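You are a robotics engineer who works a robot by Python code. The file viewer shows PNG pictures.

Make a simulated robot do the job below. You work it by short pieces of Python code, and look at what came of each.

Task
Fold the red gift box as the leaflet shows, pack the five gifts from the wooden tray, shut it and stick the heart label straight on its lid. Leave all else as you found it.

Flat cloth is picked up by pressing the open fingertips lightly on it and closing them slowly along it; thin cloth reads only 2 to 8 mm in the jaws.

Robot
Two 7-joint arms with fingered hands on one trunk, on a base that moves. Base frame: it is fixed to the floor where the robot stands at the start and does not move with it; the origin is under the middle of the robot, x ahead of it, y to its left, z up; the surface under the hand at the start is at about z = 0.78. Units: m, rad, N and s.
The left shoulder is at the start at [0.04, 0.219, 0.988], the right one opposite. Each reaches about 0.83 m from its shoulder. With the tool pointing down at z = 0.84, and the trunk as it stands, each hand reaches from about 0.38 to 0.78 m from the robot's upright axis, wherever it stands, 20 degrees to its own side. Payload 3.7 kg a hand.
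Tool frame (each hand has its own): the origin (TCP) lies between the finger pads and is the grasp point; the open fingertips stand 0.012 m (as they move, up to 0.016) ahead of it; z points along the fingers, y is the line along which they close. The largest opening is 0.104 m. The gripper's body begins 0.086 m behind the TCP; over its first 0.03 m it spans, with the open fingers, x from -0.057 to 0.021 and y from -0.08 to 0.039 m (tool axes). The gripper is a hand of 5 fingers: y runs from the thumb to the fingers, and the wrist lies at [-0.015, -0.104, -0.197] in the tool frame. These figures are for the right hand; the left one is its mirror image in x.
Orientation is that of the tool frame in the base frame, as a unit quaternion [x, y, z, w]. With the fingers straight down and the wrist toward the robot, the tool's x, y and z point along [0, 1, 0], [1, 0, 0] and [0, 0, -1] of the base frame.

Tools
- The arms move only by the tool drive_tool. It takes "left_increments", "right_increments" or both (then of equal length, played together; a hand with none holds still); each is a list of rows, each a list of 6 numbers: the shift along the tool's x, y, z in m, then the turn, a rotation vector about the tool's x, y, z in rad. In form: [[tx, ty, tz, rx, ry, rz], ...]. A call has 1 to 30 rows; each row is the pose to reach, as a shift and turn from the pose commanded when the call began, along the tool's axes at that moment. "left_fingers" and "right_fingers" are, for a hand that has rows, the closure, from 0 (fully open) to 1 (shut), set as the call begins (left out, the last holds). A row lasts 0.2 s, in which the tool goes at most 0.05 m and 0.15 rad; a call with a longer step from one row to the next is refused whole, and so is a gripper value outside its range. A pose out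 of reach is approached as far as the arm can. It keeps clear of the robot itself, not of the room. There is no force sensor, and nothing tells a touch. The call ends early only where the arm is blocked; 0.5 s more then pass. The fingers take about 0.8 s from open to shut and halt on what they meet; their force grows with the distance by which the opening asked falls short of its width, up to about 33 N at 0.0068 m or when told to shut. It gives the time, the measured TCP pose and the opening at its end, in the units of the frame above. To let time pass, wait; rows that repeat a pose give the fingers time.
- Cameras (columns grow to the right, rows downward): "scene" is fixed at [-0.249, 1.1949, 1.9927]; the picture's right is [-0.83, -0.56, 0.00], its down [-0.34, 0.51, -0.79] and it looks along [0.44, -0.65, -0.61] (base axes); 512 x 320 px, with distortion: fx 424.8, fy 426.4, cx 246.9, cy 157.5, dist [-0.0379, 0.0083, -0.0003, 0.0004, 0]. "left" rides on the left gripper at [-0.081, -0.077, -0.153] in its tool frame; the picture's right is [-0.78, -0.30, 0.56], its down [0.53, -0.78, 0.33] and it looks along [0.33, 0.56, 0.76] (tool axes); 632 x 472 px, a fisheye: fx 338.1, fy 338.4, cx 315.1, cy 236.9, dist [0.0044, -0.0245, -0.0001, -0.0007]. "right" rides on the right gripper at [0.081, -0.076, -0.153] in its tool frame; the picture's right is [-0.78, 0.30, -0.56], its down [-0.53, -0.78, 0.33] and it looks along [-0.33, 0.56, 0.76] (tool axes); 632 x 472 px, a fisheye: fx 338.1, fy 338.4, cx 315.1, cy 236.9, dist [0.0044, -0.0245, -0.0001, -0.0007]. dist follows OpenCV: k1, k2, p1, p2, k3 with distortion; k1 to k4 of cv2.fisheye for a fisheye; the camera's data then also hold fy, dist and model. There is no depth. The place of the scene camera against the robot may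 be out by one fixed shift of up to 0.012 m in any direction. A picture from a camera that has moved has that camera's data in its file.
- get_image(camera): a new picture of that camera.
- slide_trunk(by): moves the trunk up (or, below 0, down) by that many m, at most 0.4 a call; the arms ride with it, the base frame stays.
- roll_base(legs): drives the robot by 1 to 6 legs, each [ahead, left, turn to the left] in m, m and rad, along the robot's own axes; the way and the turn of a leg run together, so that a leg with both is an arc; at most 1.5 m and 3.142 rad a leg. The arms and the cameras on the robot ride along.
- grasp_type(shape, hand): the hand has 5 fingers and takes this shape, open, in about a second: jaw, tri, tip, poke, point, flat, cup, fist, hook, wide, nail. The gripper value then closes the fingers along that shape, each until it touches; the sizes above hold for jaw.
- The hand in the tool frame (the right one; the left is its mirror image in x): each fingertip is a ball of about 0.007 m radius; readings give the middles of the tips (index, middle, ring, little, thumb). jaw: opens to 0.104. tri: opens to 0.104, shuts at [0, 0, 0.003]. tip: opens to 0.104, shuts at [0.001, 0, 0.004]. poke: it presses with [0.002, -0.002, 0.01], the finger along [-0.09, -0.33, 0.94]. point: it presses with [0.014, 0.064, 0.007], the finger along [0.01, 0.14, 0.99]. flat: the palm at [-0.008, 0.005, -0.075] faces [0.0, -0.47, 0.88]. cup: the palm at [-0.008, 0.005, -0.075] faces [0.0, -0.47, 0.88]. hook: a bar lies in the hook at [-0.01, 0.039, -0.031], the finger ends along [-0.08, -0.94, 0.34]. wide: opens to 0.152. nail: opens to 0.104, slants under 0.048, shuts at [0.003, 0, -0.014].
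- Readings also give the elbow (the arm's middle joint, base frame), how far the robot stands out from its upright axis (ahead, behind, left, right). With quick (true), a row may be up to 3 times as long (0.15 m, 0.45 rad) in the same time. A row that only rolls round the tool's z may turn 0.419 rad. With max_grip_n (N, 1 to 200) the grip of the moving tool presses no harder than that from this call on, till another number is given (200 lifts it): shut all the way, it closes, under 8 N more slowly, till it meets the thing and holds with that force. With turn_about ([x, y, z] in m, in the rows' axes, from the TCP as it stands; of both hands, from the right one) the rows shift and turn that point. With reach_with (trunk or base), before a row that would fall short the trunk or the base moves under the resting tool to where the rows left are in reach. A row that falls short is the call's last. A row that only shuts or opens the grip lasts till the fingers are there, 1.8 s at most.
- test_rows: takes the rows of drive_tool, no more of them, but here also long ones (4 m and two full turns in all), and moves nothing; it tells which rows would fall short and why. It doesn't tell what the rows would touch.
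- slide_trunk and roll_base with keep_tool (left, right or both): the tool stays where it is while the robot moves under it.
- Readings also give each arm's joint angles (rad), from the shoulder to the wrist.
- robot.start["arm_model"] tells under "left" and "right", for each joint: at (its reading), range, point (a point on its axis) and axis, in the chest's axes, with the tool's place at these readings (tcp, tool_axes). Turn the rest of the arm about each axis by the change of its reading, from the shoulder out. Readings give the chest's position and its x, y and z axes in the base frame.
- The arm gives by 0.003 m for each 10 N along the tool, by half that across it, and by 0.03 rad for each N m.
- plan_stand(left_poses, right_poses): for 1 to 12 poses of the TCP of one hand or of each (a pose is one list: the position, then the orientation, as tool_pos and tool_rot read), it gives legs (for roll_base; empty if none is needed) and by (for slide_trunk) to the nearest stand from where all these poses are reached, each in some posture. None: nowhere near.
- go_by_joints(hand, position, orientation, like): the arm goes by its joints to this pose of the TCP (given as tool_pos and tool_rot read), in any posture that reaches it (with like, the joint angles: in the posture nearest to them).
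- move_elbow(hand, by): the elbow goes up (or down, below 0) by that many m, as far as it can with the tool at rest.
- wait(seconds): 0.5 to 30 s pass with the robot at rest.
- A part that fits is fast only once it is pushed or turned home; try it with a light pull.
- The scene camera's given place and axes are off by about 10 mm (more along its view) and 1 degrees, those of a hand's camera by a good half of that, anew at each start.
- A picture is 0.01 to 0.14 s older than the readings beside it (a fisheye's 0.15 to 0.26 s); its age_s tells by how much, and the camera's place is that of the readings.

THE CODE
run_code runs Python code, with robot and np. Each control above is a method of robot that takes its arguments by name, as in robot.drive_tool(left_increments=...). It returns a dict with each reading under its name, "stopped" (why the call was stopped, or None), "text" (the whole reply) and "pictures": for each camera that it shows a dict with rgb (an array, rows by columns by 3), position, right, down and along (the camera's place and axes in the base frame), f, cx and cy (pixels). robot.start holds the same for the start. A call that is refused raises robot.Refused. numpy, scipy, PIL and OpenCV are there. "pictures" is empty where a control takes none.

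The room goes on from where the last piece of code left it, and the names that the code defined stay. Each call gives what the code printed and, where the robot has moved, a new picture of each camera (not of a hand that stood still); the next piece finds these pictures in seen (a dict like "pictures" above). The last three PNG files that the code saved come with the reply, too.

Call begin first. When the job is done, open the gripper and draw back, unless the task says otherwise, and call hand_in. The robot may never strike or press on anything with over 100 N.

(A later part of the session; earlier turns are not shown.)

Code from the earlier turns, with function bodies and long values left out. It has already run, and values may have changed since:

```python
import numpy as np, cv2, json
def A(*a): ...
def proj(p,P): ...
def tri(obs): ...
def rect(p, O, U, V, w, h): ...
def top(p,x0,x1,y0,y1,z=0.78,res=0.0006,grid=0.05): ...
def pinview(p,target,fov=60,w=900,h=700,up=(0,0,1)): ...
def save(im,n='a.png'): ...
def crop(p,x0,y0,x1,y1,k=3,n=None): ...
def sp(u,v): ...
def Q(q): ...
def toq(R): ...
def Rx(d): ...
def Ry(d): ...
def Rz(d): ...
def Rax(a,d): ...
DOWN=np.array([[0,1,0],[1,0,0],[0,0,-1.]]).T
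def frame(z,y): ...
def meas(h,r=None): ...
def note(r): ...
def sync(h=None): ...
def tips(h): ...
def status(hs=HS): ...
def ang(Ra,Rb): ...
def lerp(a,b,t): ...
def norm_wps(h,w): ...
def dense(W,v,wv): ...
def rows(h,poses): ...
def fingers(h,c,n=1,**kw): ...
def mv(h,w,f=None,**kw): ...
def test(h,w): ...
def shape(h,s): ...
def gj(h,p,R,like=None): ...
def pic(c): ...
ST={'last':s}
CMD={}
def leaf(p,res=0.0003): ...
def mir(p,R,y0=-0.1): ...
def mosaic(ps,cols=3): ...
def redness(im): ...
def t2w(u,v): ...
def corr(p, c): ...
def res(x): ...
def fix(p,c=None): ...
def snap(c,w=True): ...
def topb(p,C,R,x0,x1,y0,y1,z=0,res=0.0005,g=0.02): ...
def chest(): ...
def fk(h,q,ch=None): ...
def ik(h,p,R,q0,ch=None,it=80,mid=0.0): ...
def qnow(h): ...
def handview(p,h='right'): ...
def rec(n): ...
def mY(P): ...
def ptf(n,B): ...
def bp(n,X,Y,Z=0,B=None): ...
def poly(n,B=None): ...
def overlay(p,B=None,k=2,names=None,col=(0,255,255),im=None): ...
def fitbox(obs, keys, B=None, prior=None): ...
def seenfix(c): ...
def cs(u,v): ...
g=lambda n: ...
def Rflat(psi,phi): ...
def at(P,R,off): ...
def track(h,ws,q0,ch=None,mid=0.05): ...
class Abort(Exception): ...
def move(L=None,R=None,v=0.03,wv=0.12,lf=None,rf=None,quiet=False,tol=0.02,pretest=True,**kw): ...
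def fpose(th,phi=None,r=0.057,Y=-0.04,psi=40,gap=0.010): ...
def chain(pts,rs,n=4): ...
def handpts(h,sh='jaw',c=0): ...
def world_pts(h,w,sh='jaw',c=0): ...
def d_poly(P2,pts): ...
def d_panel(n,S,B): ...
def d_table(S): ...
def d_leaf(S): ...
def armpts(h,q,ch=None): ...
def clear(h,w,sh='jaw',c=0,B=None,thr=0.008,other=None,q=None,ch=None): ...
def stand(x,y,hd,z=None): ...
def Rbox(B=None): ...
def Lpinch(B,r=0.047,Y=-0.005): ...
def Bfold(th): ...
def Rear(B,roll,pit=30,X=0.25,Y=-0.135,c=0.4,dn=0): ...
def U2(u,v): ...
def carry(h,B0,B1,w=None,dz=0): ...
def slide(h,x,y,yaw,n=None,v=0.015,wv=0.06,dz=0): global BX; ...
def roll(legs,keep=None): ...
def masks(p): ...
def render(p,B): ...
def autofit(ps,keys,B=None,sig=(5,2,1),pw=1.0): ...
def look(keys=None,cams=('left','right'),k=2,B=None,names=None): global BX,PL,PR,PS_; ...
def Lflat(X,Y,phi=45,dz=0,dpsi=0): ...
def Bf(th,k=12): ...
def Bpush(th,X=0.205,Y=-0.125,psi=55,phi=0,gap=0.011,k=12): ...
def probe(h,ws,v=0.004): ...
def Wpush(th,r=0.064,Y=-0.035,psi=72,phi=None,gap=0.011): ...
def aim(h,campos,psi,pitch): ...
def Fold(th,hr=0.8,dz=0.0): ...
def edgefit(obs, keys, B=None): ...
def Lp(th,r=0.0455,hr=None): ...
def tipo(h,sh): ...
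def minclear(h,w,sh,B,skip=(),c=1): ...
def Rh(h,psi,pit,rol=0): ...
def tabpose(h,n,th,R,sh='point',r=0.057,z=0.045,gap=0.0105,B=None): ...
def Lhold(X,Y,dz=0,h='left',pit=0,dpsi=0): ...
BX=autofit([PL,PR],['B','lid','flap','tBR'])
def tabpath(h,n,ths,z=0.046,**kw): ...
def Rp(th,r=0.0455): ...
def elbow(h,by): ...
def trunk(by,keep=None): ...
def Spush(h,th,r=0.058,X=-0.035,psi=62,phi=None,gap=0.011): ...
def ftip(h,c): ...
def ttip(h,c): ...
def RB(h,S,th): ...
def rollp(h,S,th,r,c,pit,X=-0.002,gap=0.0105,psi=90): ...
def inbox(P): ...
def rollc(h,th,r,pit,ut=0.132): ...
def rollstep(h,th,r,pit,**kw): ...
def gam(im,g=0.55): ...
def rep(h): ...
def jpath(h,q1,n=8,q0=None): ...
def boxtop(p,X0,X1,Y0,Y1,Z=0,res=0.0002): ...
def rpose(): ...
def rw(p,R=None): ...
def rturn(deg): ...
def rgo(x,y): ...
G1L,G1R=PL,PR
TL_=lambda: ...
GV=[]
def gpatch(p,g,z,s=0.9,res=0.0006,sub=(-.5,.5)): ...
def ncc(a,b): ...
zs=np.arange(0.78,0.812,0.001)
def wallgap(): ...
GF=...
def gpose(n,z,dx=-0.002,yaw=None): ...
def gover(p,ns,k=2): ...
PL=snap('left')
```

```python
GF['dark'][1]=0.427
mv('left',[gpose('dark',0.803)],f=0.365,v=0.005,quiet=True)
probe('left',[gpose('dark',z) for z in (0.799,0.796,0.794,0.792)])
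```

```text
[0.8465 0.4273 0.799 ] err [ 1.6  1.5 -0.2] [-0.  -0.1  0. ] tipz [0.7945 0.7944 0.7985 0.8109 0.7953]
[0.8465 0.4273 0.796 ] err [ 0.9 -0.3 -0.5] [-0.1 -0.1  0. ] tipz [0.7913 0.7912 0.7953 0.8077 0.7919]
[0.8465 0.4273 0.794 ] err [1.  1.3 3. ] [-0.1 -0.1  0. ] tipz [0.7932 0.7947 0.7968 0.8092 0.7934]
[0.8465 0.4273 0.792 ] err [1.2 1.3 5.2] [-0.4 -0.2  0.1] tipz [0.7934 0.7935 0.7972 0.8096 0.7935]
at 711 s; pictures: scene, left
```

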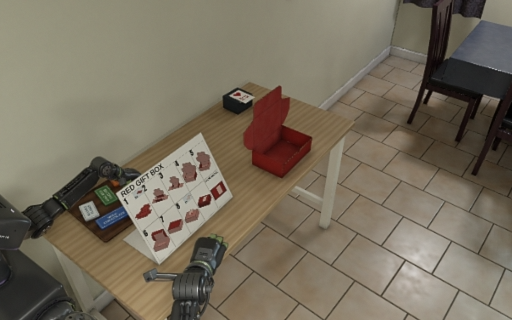

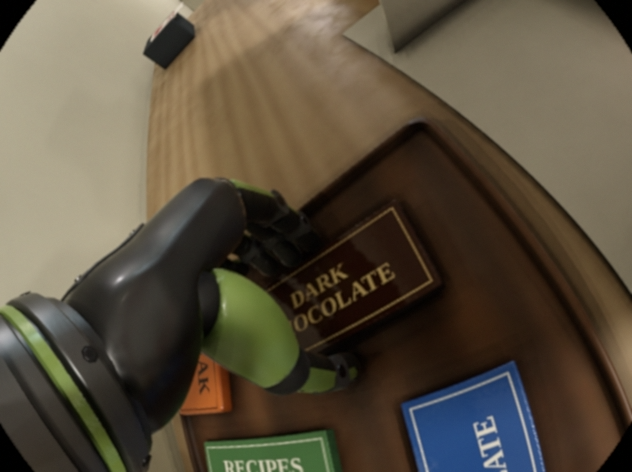

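```python
mv('left',[gpose('dark',0.7968)],v=0.003,quiet=True)
fingers('left',1,n=3,max_grip_n=12); print(ST['last']['left_fingertips'])
mv('left',[gpose('dark',0.82)],v=0.006); print(ST['last']['left_fingertips'])
PL=snap('left'); save(gover(PL,GF),'a.png')
```

```text
left pos [0.8485 0.4273 0.7961] err mm [ 2.   0.  -0.7] ang [ 0.   0.  -0.1] w 0.0526 q [ 0.82  0.45 -0.35  1.07  0.62 -1.14 -0.08] el [0.89 0.82 0.95]
[[-0.0056, 0.0347, 0.0036], [0.0112, 0.0348, 0.0044], [0.0282, 0.0334, -0.0008], [0.0428, 0.0316, -0.012], [-0.0012, -0.0352, 0.0033]]
left pos [0.8488 0.4282 0.8197] err mm [ 2.3  0.9 -0.3] ang [ 0.1 -0.1  0. ] w 0.051 q [ 0.84  0.46 -0.35  1.1   0.62 -1.2  -0.07] el [0.89 0.82 0.95]
[[-0.0059, 0.0329, 0.0044], [0.0099, 0.0332, 0.0037], [0.0277, 0.0322, -0.0001], [0.0431, 0.029, -0.0118], [-0.001, -0.0346, 0.0034]]
at 716 s; pictures: scene, left, a.png
```

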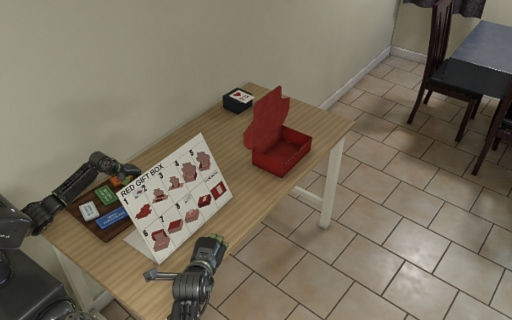

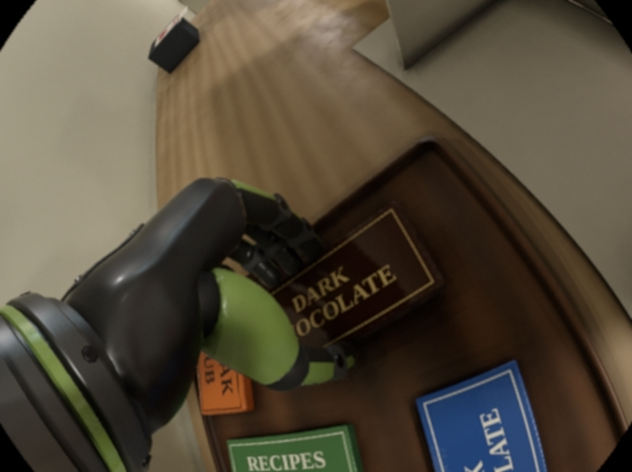

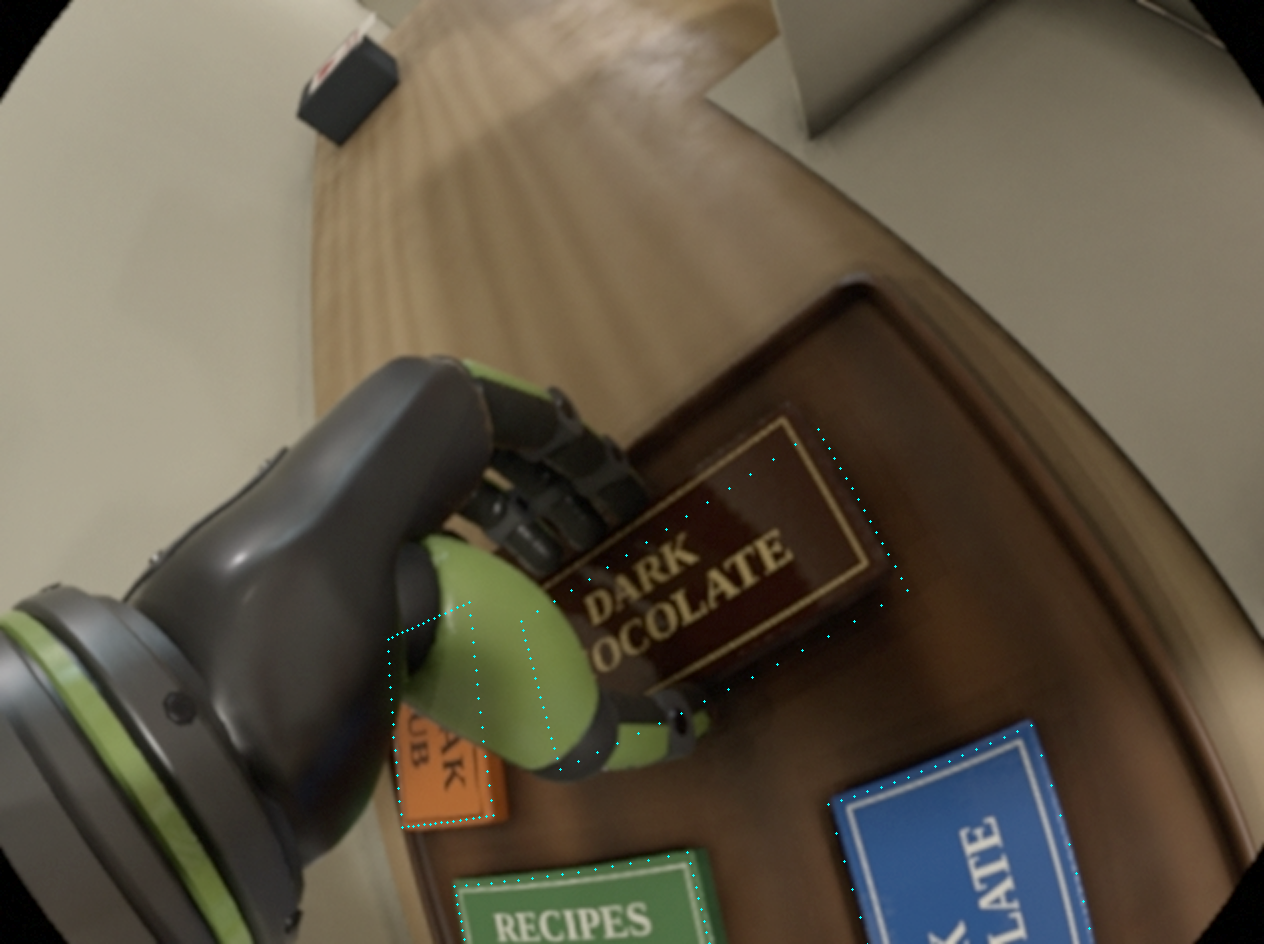

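```python
P0=PL; p,R=CMD['left']
mv('left',[(p+A(0,0,0.02),R),(p,R),(p+A(0,0,0.02),R),(p,R),(p+A(0,0.02,0),R),(p,R),(p+A(0.02,0,0),R),(p,R)],v=0.03,quiet=True)
note(robot.wait(seconds=4)); PL=snap('left',False); print(ST['last']['left_grip_width'],ST['last']['left_fingertips'])
save(np.hstack([gam(crop(q,260,180,470,400,3)) for q in (P0,PL)]),'a.png')
```

```text
0.0512 [[-0.0059, 0.0329, 0.0044], [0.0099, 0.0332, 0.0037], [0.0276, 0.0305, 0.0007], [0.0431, 0.029, -0.0118], [-0.0004, -0.0349, 0.0033]]
at 722 s; pictures: scene, a.png
```

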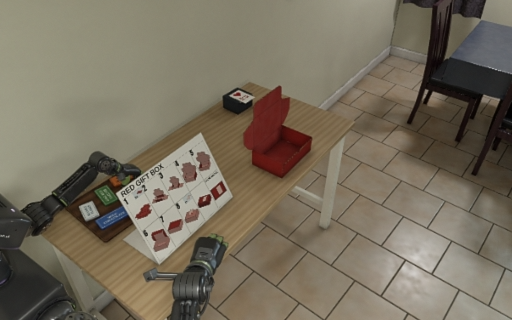

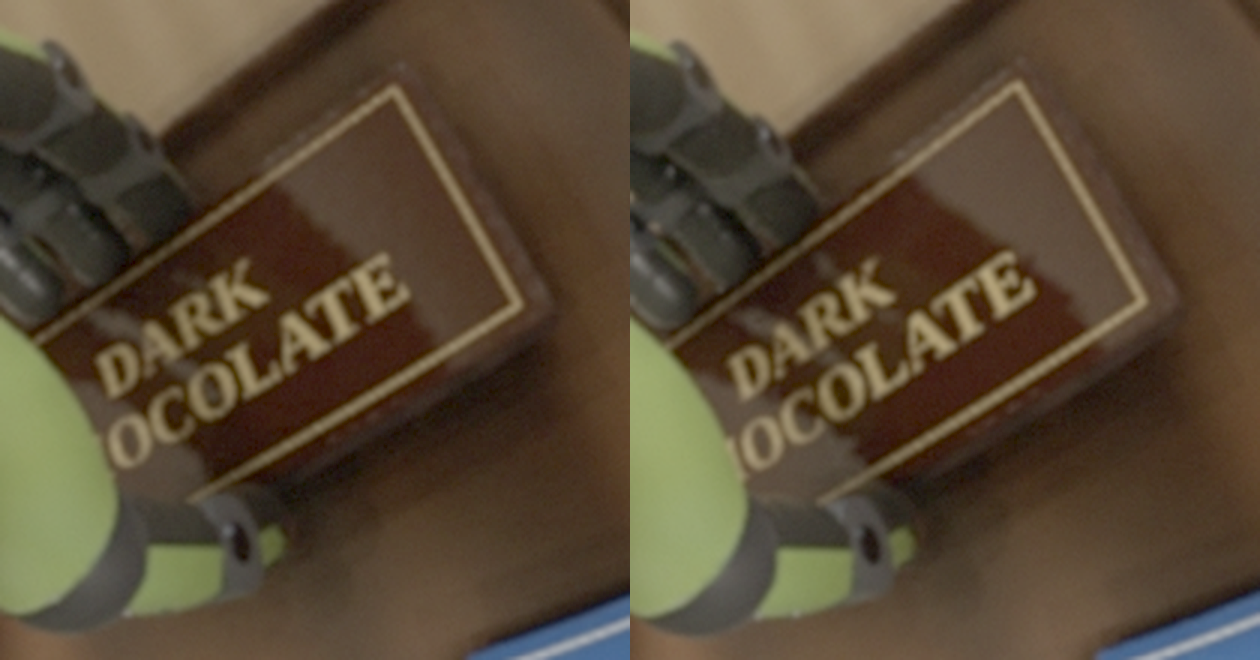

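```python
def bpose(X,Y,z,dpsi=0): return (bp('base',X,Y,0)*A(1,1,0)+A(0,0,z),Rz(BX['yaw']-90+dpsi)@DOWN)
for st in [(-0.08,0.0,-30),(-0.05,0.1,-40),(-0.02,0.18,-50),(-0.12,-0.05,-20)]:
    ch=stand(*st)
    for Y,z in ((-0.04,0.795),(0.045,0.795),(0.0,0.93)):
        w=bpose(0.006,Y,z); q,e=ik('left',w[0],w[1],A(0.8,0.55,-0.6,1.45,1.04,-1.1,-0.3),ch=ch)
        print(st,Y,z,np.round(q,2),round(e,4),np.round(fk('left',q,ch)[2][3],2),clear('left',w,'jaw',0.38,q=q,ch=ch,thr=0.015))
```

```text
(-0.08, 0.0, -30) -0.04 0.795 [ 0.86  0.46 -0.73  1.26  1.21 -1.22 -0.66] 0.0 [0.33 0.17 0.95] i-base:2 i-IR:12 i-TABLE:5 m-base:2 m-tBR:12 m-IR:4 m-TABLE:5 r-base:6 r-IR:12 r-TABLE:9 t-base:4 t-TABLE:7
(-0.08, 0.0, -30) 0.045 0.795 [ 0.73  0.67 -0.64  1.43  1.31 -1.25 -0.72] 0.0 [0.32 0.24 0.95] i-base:2 i-TABLE:5 m-base:2 m-TABLE:5 r-base:6 r-TABLE:9 t-base:4 t-TABLE:7
(-0.08, 0.0, -30) 0.0 0.93 [ 1.02  0.59 -0.64  1.46  1.32 -1.49 -0.51] 0.0 [0.35 0.2  1.  ] 
(-0.05, 0.1, -40) -0.04 0.795 [ 0.84  0.46 -0.72  1.3   1.09 -1.18 -0.46] 0.0001 [0.38 0.2  0.95] i-base:2 i-IR:12 i-TABLE:5 m-base:2 m-tBR:12 m-IR:4 m-TABLE:5 r-base:6 r-IR:12 r-TABLE:9 t-base:4 t-TABLE:7
(-0.05, 0.1, -40) 0.045 0.795 [ 0.68  0.68 -0.63  1.54  1.18 -1.19 -0.47] 0.0 [0.38 0.28 0.94] i-base:2 i-TABLE:5 m-base:2 m-TABLE:5 r-base:6 r-TABLE:9 t-base:4 t-TABLE:7
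(-0.05, 0.1, -40) 0.0 0.93 [ 0.98  0.59 -0.63  1.54  1.2  -1.46 -0.3 ] 0.0 [0.41 0.22 1.  ] 
(-0.02, 0.18, -50) -0.04 0.795 [ 0.81  0.49 -0.69  1.34  0.99 -1.15 -0.3 ] 0.0001 [0.42 0.21 0.95] i-base:2 i-IR:12 i-TABLE:5 m-base:2 m-tBR:12 m-IR:4 m-TABLE:5 r-base:6 r-IR:12 r-TABLE:9 t-base:4 t-TABLE:7
(-0.02, 0.18, -50) 0.045 0.795 [ 0.62  0.72 -0.59  1.62  1.07 -1.16 -0.27] 0.0 [0.43 0.3  0.94] i-base:2 i-TABLE:5 m-base:2 m-TABLE:5 r-base:6 r-TABLE:9 t-base:4 t-TABLE:7
(-0.02, 0.18, -50) 0.0 0.93 [ 0.95  0.62 -0.6   1.59  1.11 -1.45 -0.15] 0.0 [0.45 0.23 0.99] 
(-0.12, -0.05, -20) -0.04 0.795 [ 1.02  0.27 -0.78  0.88  1.29 -1.25 -0.96] 0.0 [0.27 0.12 0.98] i-base:2 i-IR:12 i-TABLE:5 m-base:2 m-tBR:12 m-IR:4 m-TABLE:5 r-base:6 r-IR:12 r-TABLE:9 t-base:4 t-TABLE:7
(-0.12, -0.05, -20) 0.045 0.795 [ 0.93  0.47 -0.72  1.06  1.36 -1.32 -1.  ] 0.0 [0.26 0.19 0.97] i-base:2 i-TABLE:5 m-base:2 m-TABLE:5 r-base:6 r-TABLE:9 t-base:4 t-TABLE:7
(-0.12, -0.05, -20) 0.0 0.93 [ 1.17  0.41 -0.72  1.12  1.36 -1.5  -0.77] 0.0002 [0.29 0.16 1.03]
at 722 s; pictures: none, as the robot has not moved
```

```python
TRAV=lambda:rw((0.45,0.22,0.97),Rz(-35)@DOWN)
def to_box():
    mv('left',[(A(0.86,0.56,0.93),Rz(-100)@DOWN)],v=0.025,quiet=True); wallgap()
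    rgo(0.50,1.40)
    mv('left',[TRAV()],v=0.025,quiet=True); print('w',ST['last']['left_grip_width'])
    rgo(-0.25,1.38); rturn(-30); rgo(-0.08,0.0); status(['left'])
p,R=CMD['left']; mv('left',[(p+A(0,0,0.05),R)],v=0.02,quiet=True)
to_box()
mv('left',[bpose(-0.02,-0.032,0.92)],v=0.025)
ps=look(['x','y','yaw'],cams=('left','right'))
```

```text
elbow [0.964 0.884 0.946] left extent x 1.039
robot [0.4994, 1.4019, -1.577] None []
w 0.0508
robot [-0.2465, 1.3826, -1.58] None []
robot [-0.2477, 1.3824, -0.521] None []
robot [-0.0716, 0.0027, -0.509] None []
left pos [ 0.4264 -0.0258  0.969 ] err mm [0. 0. 0.] ang [0. 0. 0.] w 0.0001 q [ 0.71  0.74 -0.26  2.09  1.11 -1.73  0.13] el [0.32 0.27 0.96]
left pos [ 0.4611 -0.1588  0.9203] err mm [ 2.1 -0.5  0.3] ang [ 0.2  0.2 -0.2] w 0.0001 q [ 0.93  0.43 -0.53  1.53  1.15 -1.58 -0.44] el [0.34 0.16 0.97]
fit x=0.4831 y=-0.1258 yaw=-2.6(0.1)
at 746 s; pictures: scene, right, left, a.png, b.png
```

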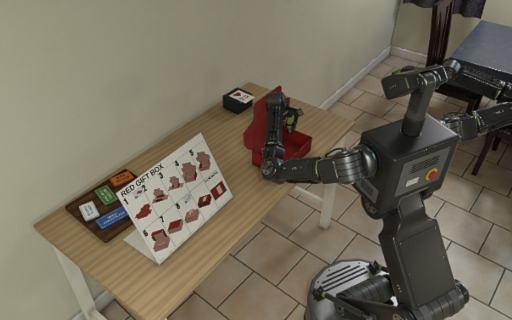

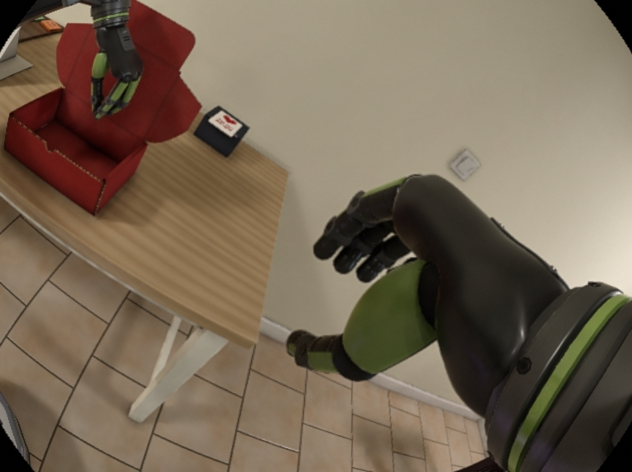

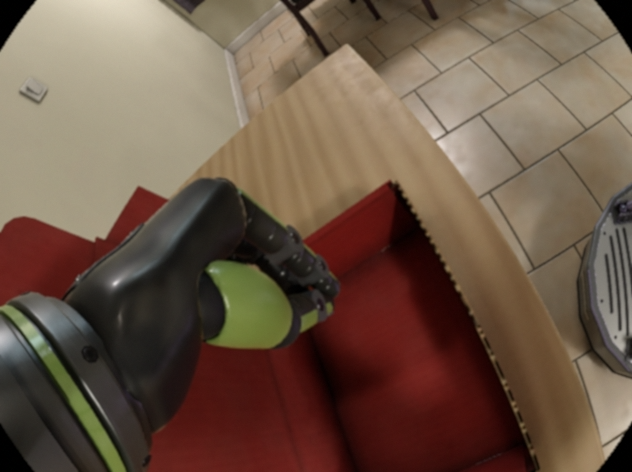

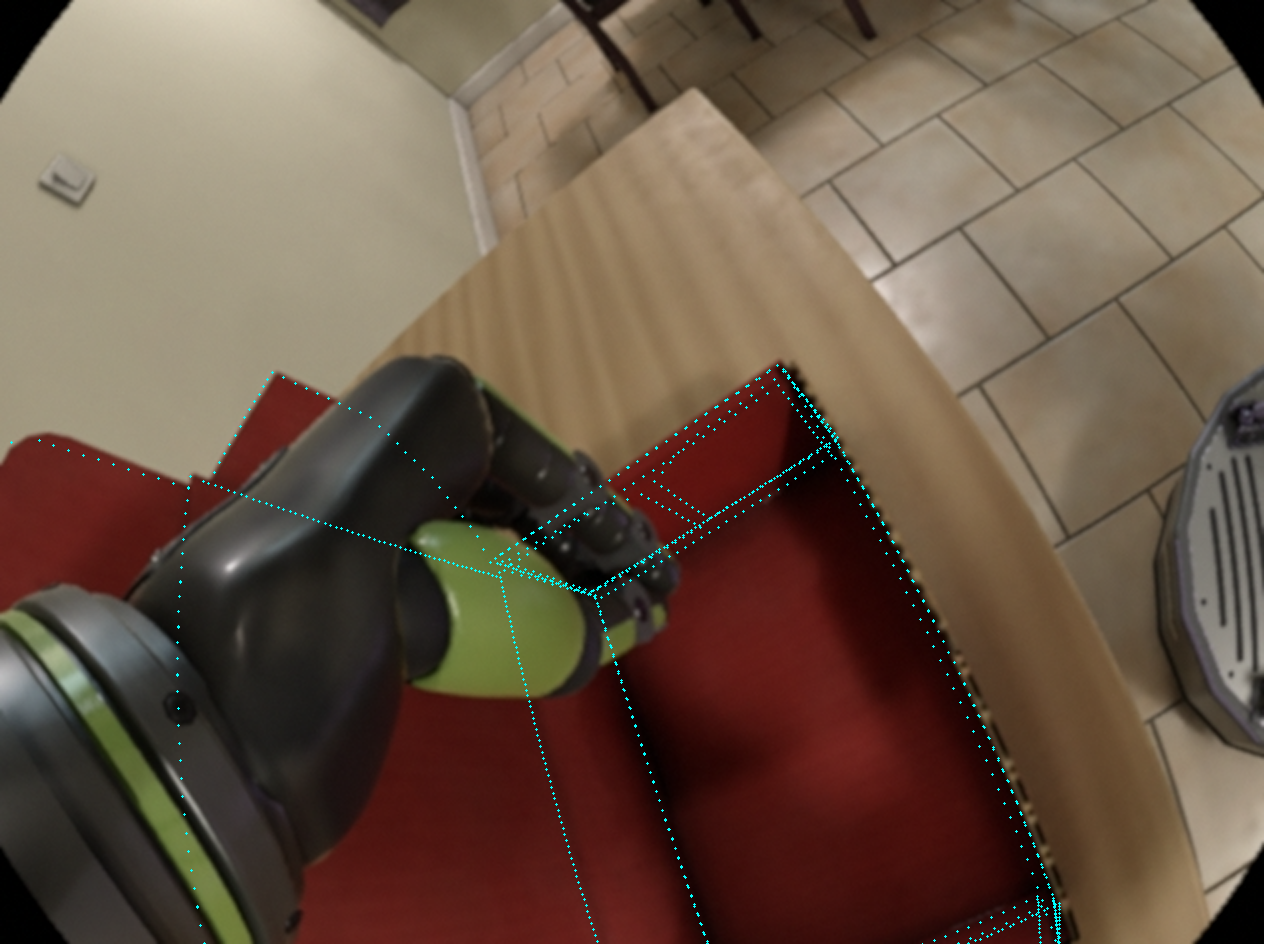

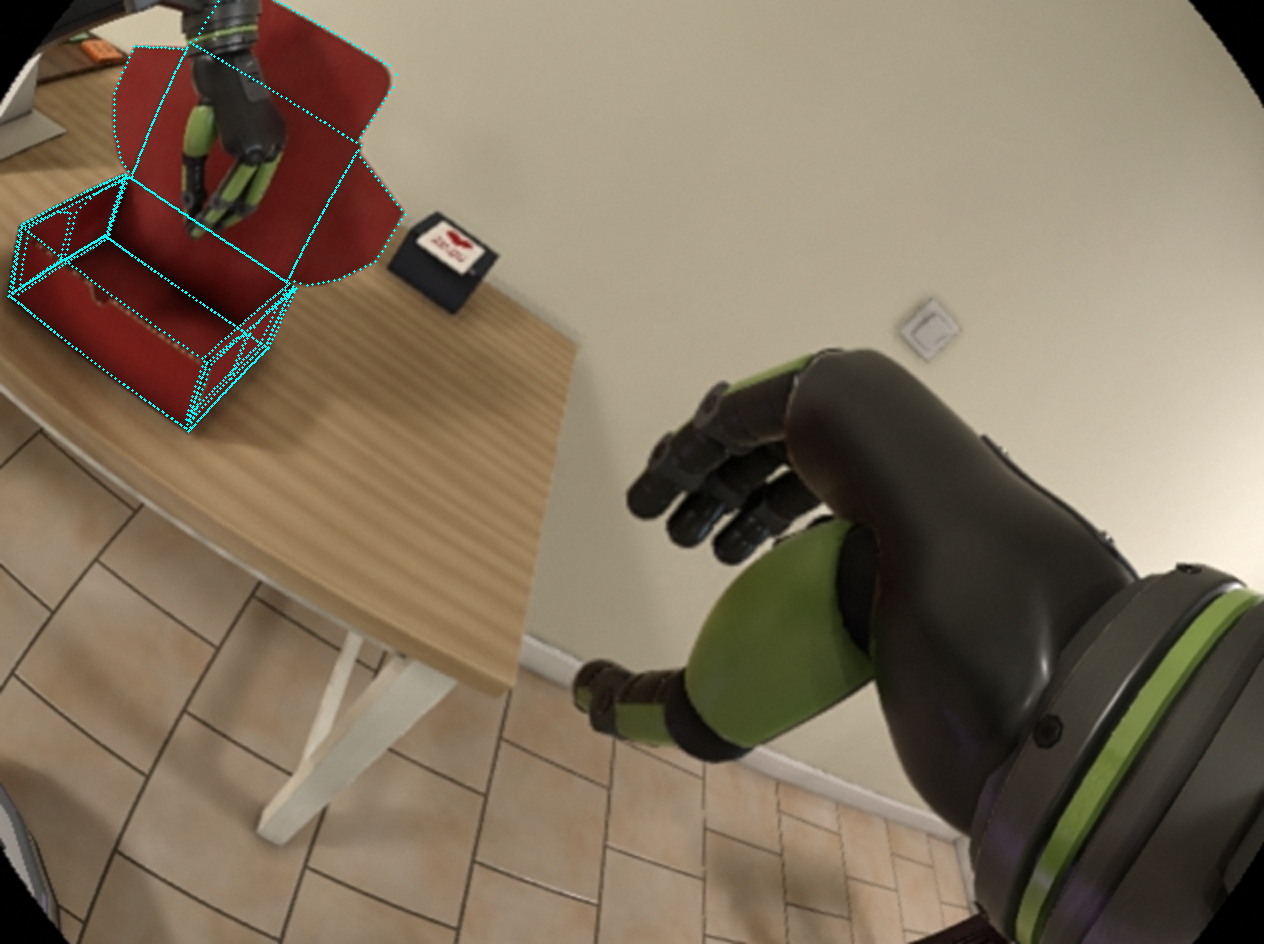

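```python
mv('left',[rw((0.42,0.20,0.98),Rz(-20)@Ry(-5)@DOWN)],f=0,v=0.03,quiet=True)
S0=snap('scene')
x,y,a=rpose(); rgo(x-0.12,y)
rturn(75)
PL=snap('left'); PR=snap('right')
save(np.hstack([top(PL,-0.9,1.1,0.1,2.0,z=0,res=0.003,grid=0.2),top(PR,-0.9,1.1,0.1,2.0,z=0,res=0.003,grid=0.2)]),'a.png')
save(crop(S0,0,100,512,320,2),'b.png')
```

```text
robot [-0.1883, -0.001, -0.514] None []
robot [-0.1942, 0.0017, 1.305] None []
at 756 s; pictures: scene, right, left, a.png, b.png
```

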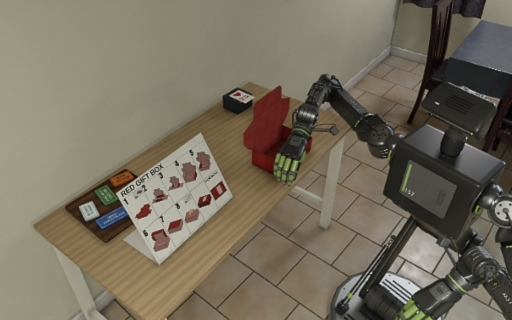

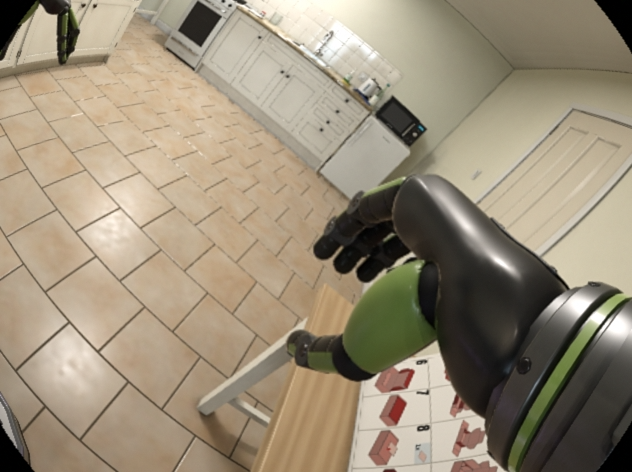

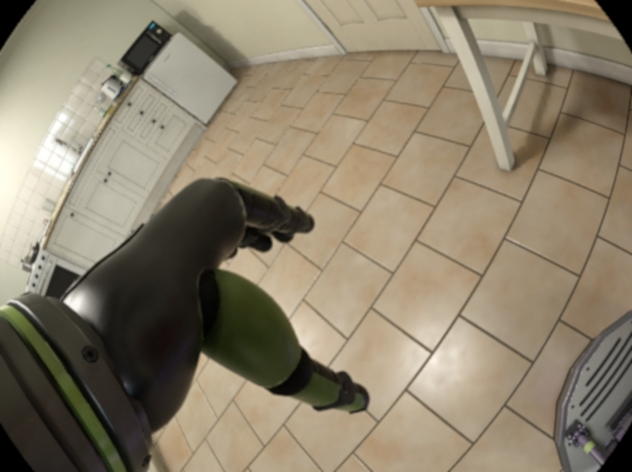

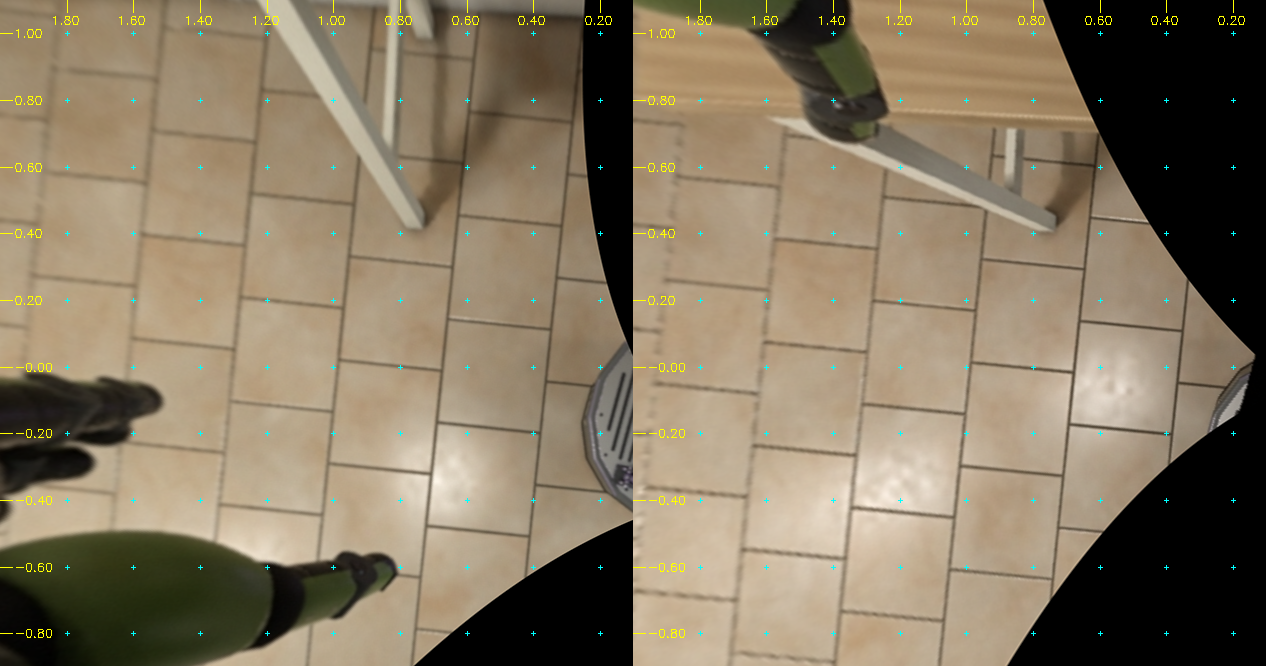

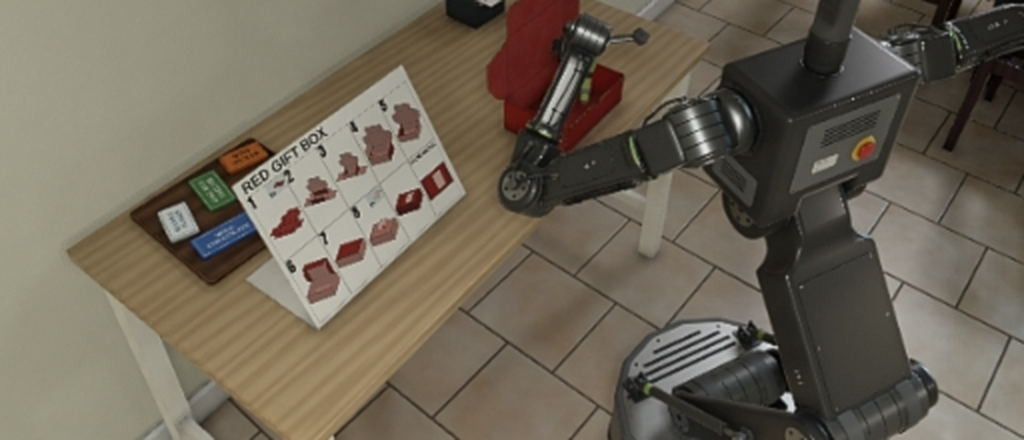

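```python
rgo(-0.30,0.65)
S1=snap('scene'); save(cv2.resize(S1['rgb'],None,fx=2.5,fy=2.5,interpolation=cv2.INTER_CUBIC),'a.png')
```

```text
robot [-0.295, 0.6504, 1.309] None []
at 762 s; pictures: scene, right, left, a.png
```

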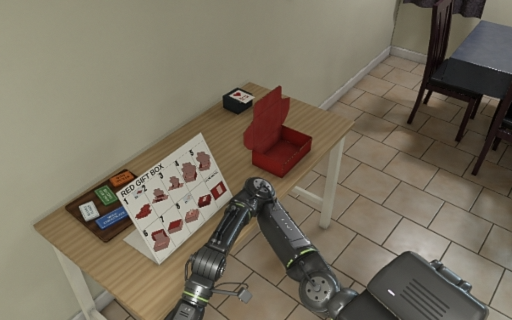

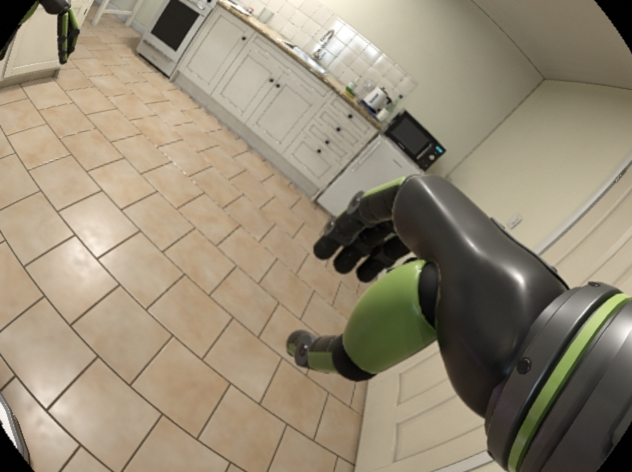

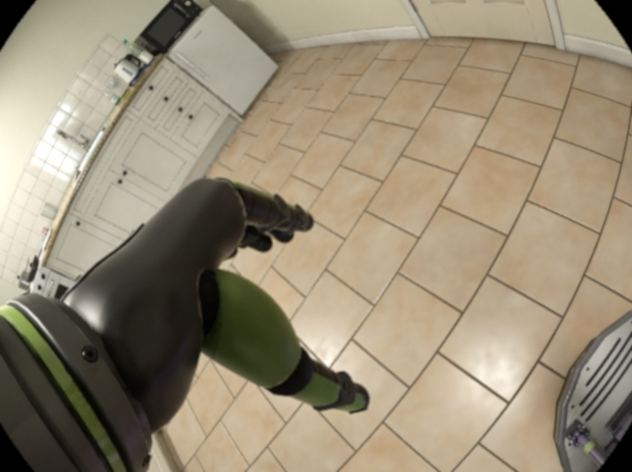

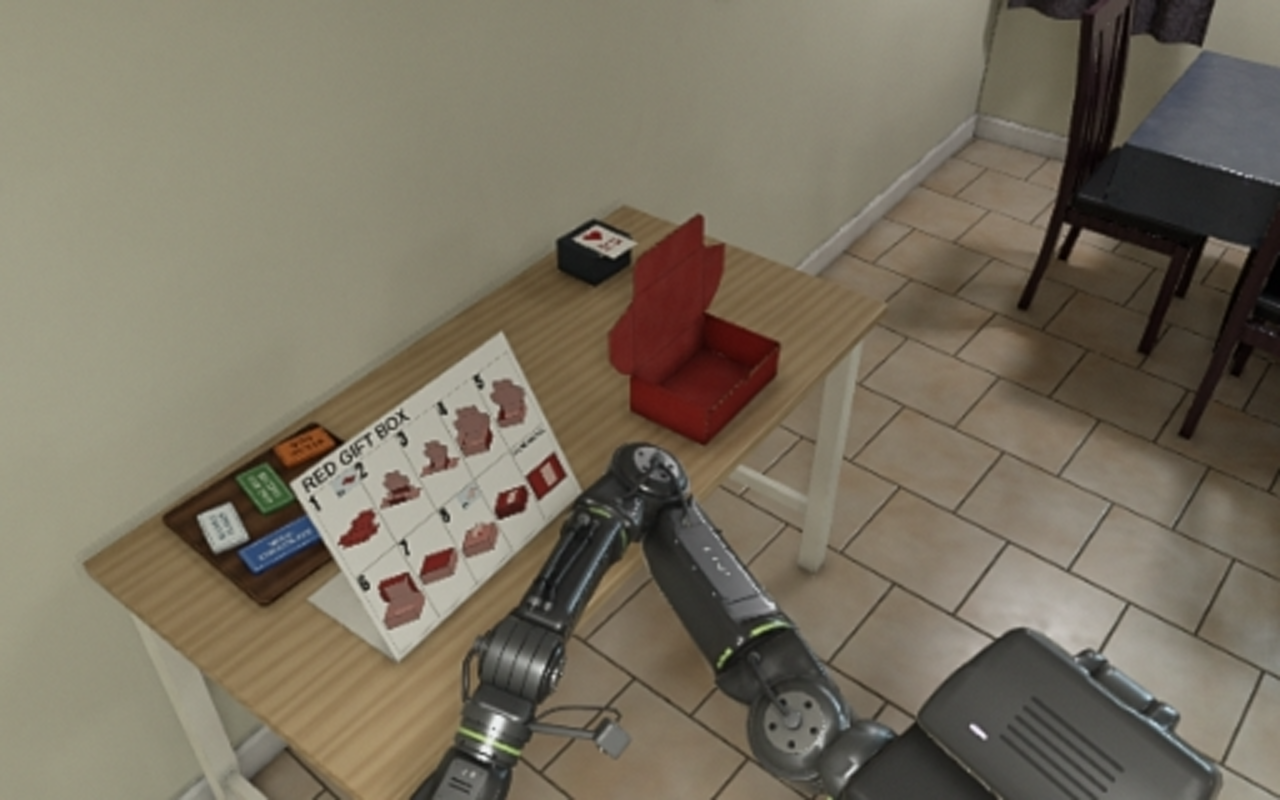

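```python
rturn(10)
PL=snap('left'); PR=snap('right'); A1=(PL,PR)
rturn(-70)
PL=snap('left'); PR=snap('right'); A2=(PL,PR)
save(np.hstack([top(p,-0.9,1.15,-1.0,1.4,z=0,res=0.0036,grid=0.2) for p in A1]),'a.png')
save(np.hstack([top(p,-0.9,1.15,-1.0,1.4,z=0,res=0.0036,grid=0.2) for p in A2]),'b.png')
save(np.hstack([p['rgb'] for p in A1]),'c.png')
```

```text
robot [-0.2933, 0.6533, 0.167] None []
robot [-0.2937, 0.6515, -1.228] None []
at 773 s; pictures: scene, right, left, a.png, b.png, c.png
```

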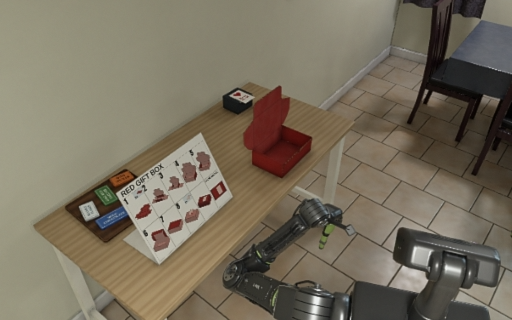

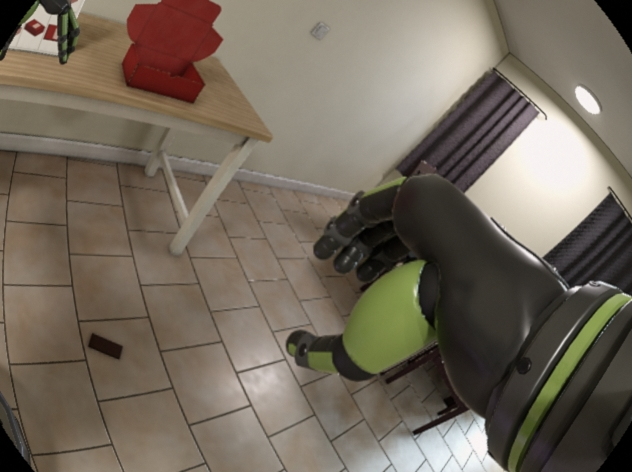

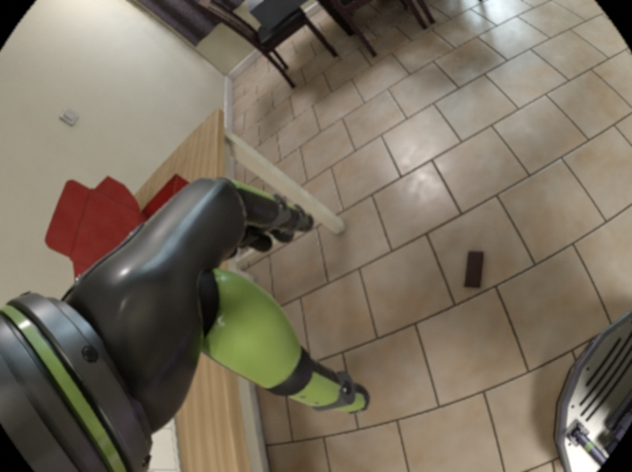

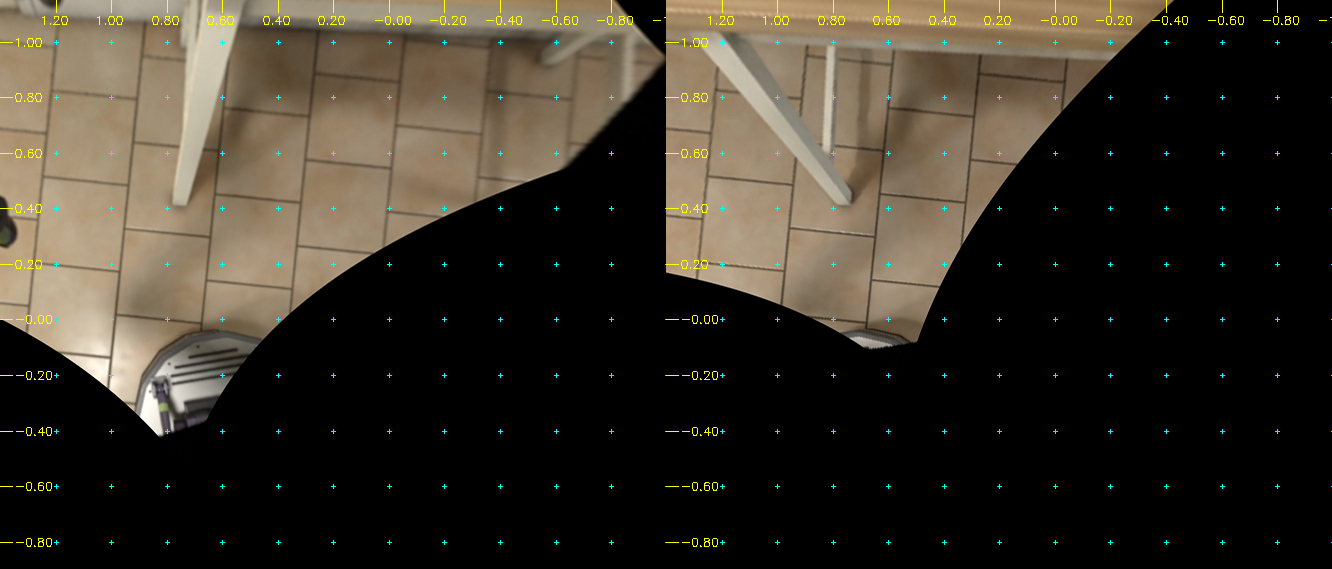

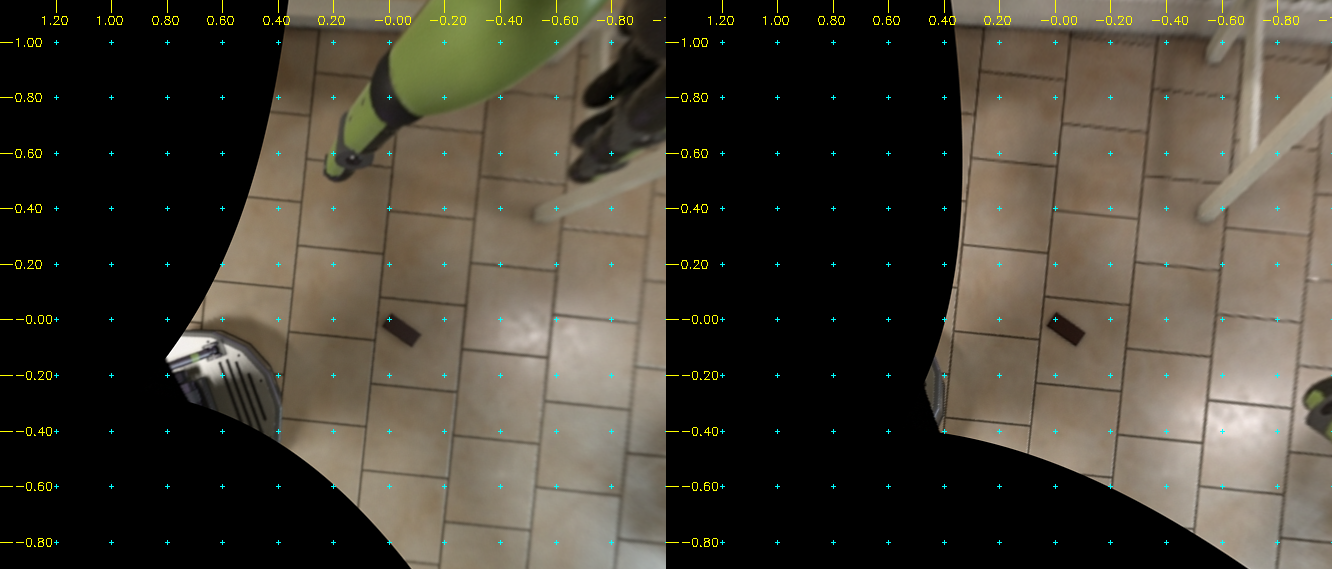

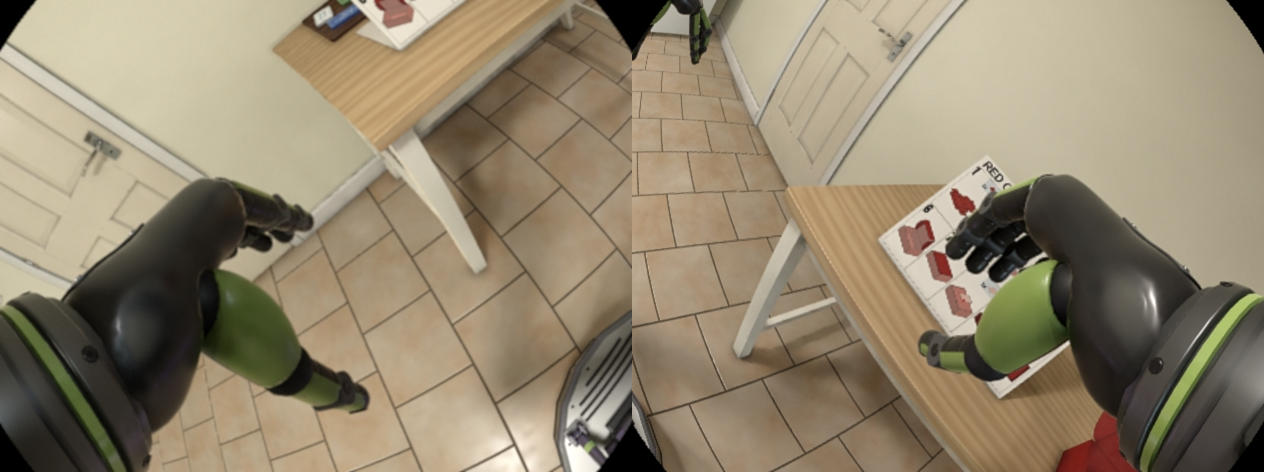

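```python
print(ST['last']['chest position'],fk('left',qnow('left'))[2][:2])
save(np.hstack([gam(top(p,-0.14,0.06,-0.14,0.06,z=0.009,res=0.0004,grid=0.02)) for p in A2]),'a.png')
ch=stand(0,0,0,z=0.765); res=[]
for yaw in (-20,0,20,40,60):
    for px,py in [(0.25,0.33),(0.3,0.28),(0.2,0.38),(0.1,0.44),(0.3,0.33),(0.25,0.38)]:
        w=(A(px,py,0.012),Rz(yaw)@DOWN); best=None
        for q0 in ([0,0.3,0,0.6,0,-0.5,0],[0.2,0.3,-0.8,0.6,0.8,-0.5,0],[0.2,0.3,0.8,0.6,-0.8,-0.5,0]):
            q,e=ik('left',w[0],w[1],A(q0),ch=ch,mid=0.03)
            if best is None or e<best[1]-1e-4: best=(q,e)
        q,e=best; P=fk('left',q,ch)[2]
        if e<0.002: print(yaw,px,py,np.round(q,2),'wrist r %.3f'%np.hypot(*P[5][:2]),'d %.3f'%np.linalg.norm(P[5]-P[1]),np.round(P[3],2))
```

```text
[-0.295, 0.6513, 1.1322] [[-0.1385  0.6664  1.1327]
 [-0.074   0.6898  1.1325]]
-20 0.25 0.33 [ 0.15  0.59 -1.39  0.66  1.01  0.38  0.07] wrist r 0.411 d 0.590 [0.08 0.38 0.49]
-20 0.3 0.28 [ 0.22  0.49 -1.33  0.65  1.08  0.25 -0.05] wrist r 0.389 d 0.591 [0.11 0.35 0.48]
-20 0.2 0.38 [ 0.09  0.62 -1.46  0.55  0.93  0.54  0.23] wrist r 0.443 d 0.598 [0.07 0.39 0.5 ]
-20 0.3 0.33 [ 0.31  0.5  -1.62  0.48  1.01  0.4   0.29] wrist r 0.433 d 0.602 [0.12 0.35 0.49]
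-20 0.25 0.38 [ 0.22  0.55 -1.63  0.4   0.93  0.54  0.4 ] wrist r 0.458 d 0.606 [0.1  0.37 0.49]
0 0.25 0.33 [-0.15  0.4  -0.46  0.78  0.69  0.12 -0.08] wrist r 0.374 d 0.580 [0.01 0.34 0.47]
0 0.3 0.28 [-0.08  0.23 -0.26  0.75  0.39  0.   -0.05] wrist r 0.354 d 0.582 [0.04 0.29 0.45]
0 0.2 0.38 [-0.16  0.55 -0.76  0.71  0.87  0.31  0.04] wrist r 0.406 d 0.585 [0.01 0.38 0.49]
0 0.1 0.44 [-0.2   0.57 -1.    0.42  0.8   0.64  0.35] wrist r 0.455 d 0.605 [-0.    0.38  0.49]
0 0.3 0.33 [ 0.01  0.4  -0.61  0.65  0.79  0.11 -0.07] wrist r 0.397 d 0.591 [0.06 0.33 0.47]
0 0.25 0.38 [-0.    0.55 -0.91  0.63  0.95  0.28  0.08] wrist r 0.421 d 0.592 [0.05 0.37 0.49]
20 0.25 0.33 [-0.21  0.08  0.21  0.84 -0.05 -0.02  0.25] wrist r 0.342 d 0.573 [-0.01  0.25  0.45]
20 0.3 0.28 [-0.07 -0.07  0.37  0.78 -0.41 -0.05  0.37] wrist r 0.325 d 0.579 [0.03 0.21 0.45]
20 0.2 0.38 [-0.3   0.24  0.05  0.82  0.28  0.08  0.17] wrist r 0.371 d 0.576 [-0.03  0.3   0.47]
20 0.1 0.44 [-0.39  0.46 -0.32  0.64  0.61  0.38  0.27] wrist r 0.418 d 0.592 [-0.05  0.35  0.49]
20 0.3 0.33 [-0.07  0.08  0.23  0.72 -0.09 -0.04  0.24] wrist r 0.366 d 0.585 [0.04 0.25 0.45]
20 0.25 0.38 [-0.18  0.24  0.04  0.74  0.27  0.03  0.15] wrist r 0.387 d 0.583 [0.   0.3  0.46]
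40 0.25 0.33 [-0.08 -0.19  0.76  0.86 -0.81 -0.03  0.7 ] wrist r 0.318 d 0.572 [0.03 0.17 0.45]
40 0.3 0.28 [-0.   -0.2   0.58  0.75 -1.63 -0.2   1.62] wrist r 0.308 d 0.582 [0.06 0.17 0.45]
40 0.2 0.38 [-0.23 -0.04  0.57  0.87 -0.4  -0.02  0.55] wrist r 0.343 d 0.570 [-0.02  0.22  0.45]
40 0.1 0.44 [-0.41  0.17  0.36  0.77  0.07  0.15  0.44] wrist r 0.385 d 0.580 [-0.07  0.28  0.47]
40 0.3 0.33 [ 0.09 -0.19  0.94  0.73 -1.07 -0.01  0.76] wrist r 0.346 d 0.584 [0.08 0.18 0.45]
40 0.25 0.38 [-0.1  -0.04  0.62  0.79 -0.51 -0.05  0.59] wrist r 0.362 d 0.578 [0.03 0.22 0.45]
60 0.25 0.33 [-0.06 -0.18  0.61  0.82 -1.47 -0.34  1.73] wrist r 0.309 d 0.575 [0.04 0.17 0.45]
60 0.3 0.28 [ 0.04 -0.15  0.35  0.66 -1.43 -0.54  1.91] wrist r 0.307 d 0.590 [0.07 0.18 0.45]
60 0.2 0.38 [-0.01 -0.25  1.13  0.88 -1.25 -0.02  1.11] wrist r 0.326 d 0.569 [0.05 0.16 0.45]
60 0.1 0.44 [-0.28 -0.06  0.84  0.85 -0.49  0.02  0.76] wrist r 0.359 d 0.573 [-0.04  0.22  0.46]
60 0.3 0.33 [ 0.06 -0.1   0.47  0.66 -1.41 -0.44  1.8 ] wrist r 0.341 d 0.590 [0.08 0.2  0.45]
60 0.25 0.38 [-0.   -0.14  0.81  0.78 -1.42 -0.22  1.55] wrist r 0.350 d 0.580 [0.05 0.19 0.45]
at 773 s; pictures: a.png
```

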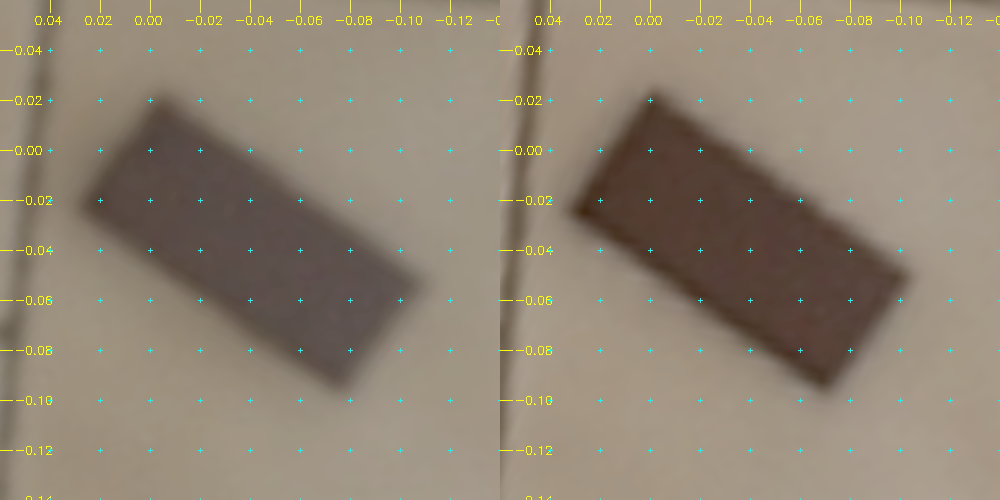

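```python
mv('right',[rw((0.44,-0.24,1.05),Rz(10)@Ry(-25)@DOWN)],v=0.03,quiet=True)
elbow('right',-0.25); print(ST['last']['stands out'])
rturn(-140)
PL=snap('left'); PR=snap('right')
save(np.hstack([top(p,-1.8,0.2,-1.2,1.2,z=0,res=0.0036,grid=0.2) for p in (PL,PR)]),'a.png')
```

```text
right pos [-0.3688  0.1563  1.0509] err mm [2.1 0.  0.9] ang [ 0.  -0.1  0.3] w 0.0466 q [ 0.62  0.27  0.19  2.46  0.53 -1.99  0.09] el [-0.5   0.33  0.89]
[0.497, 0.363, 0.513, 0.366]
robot [-0.2945, 0.6526, -2.433] None []
at 783 s; pictures: scene, right, left, a.png
```

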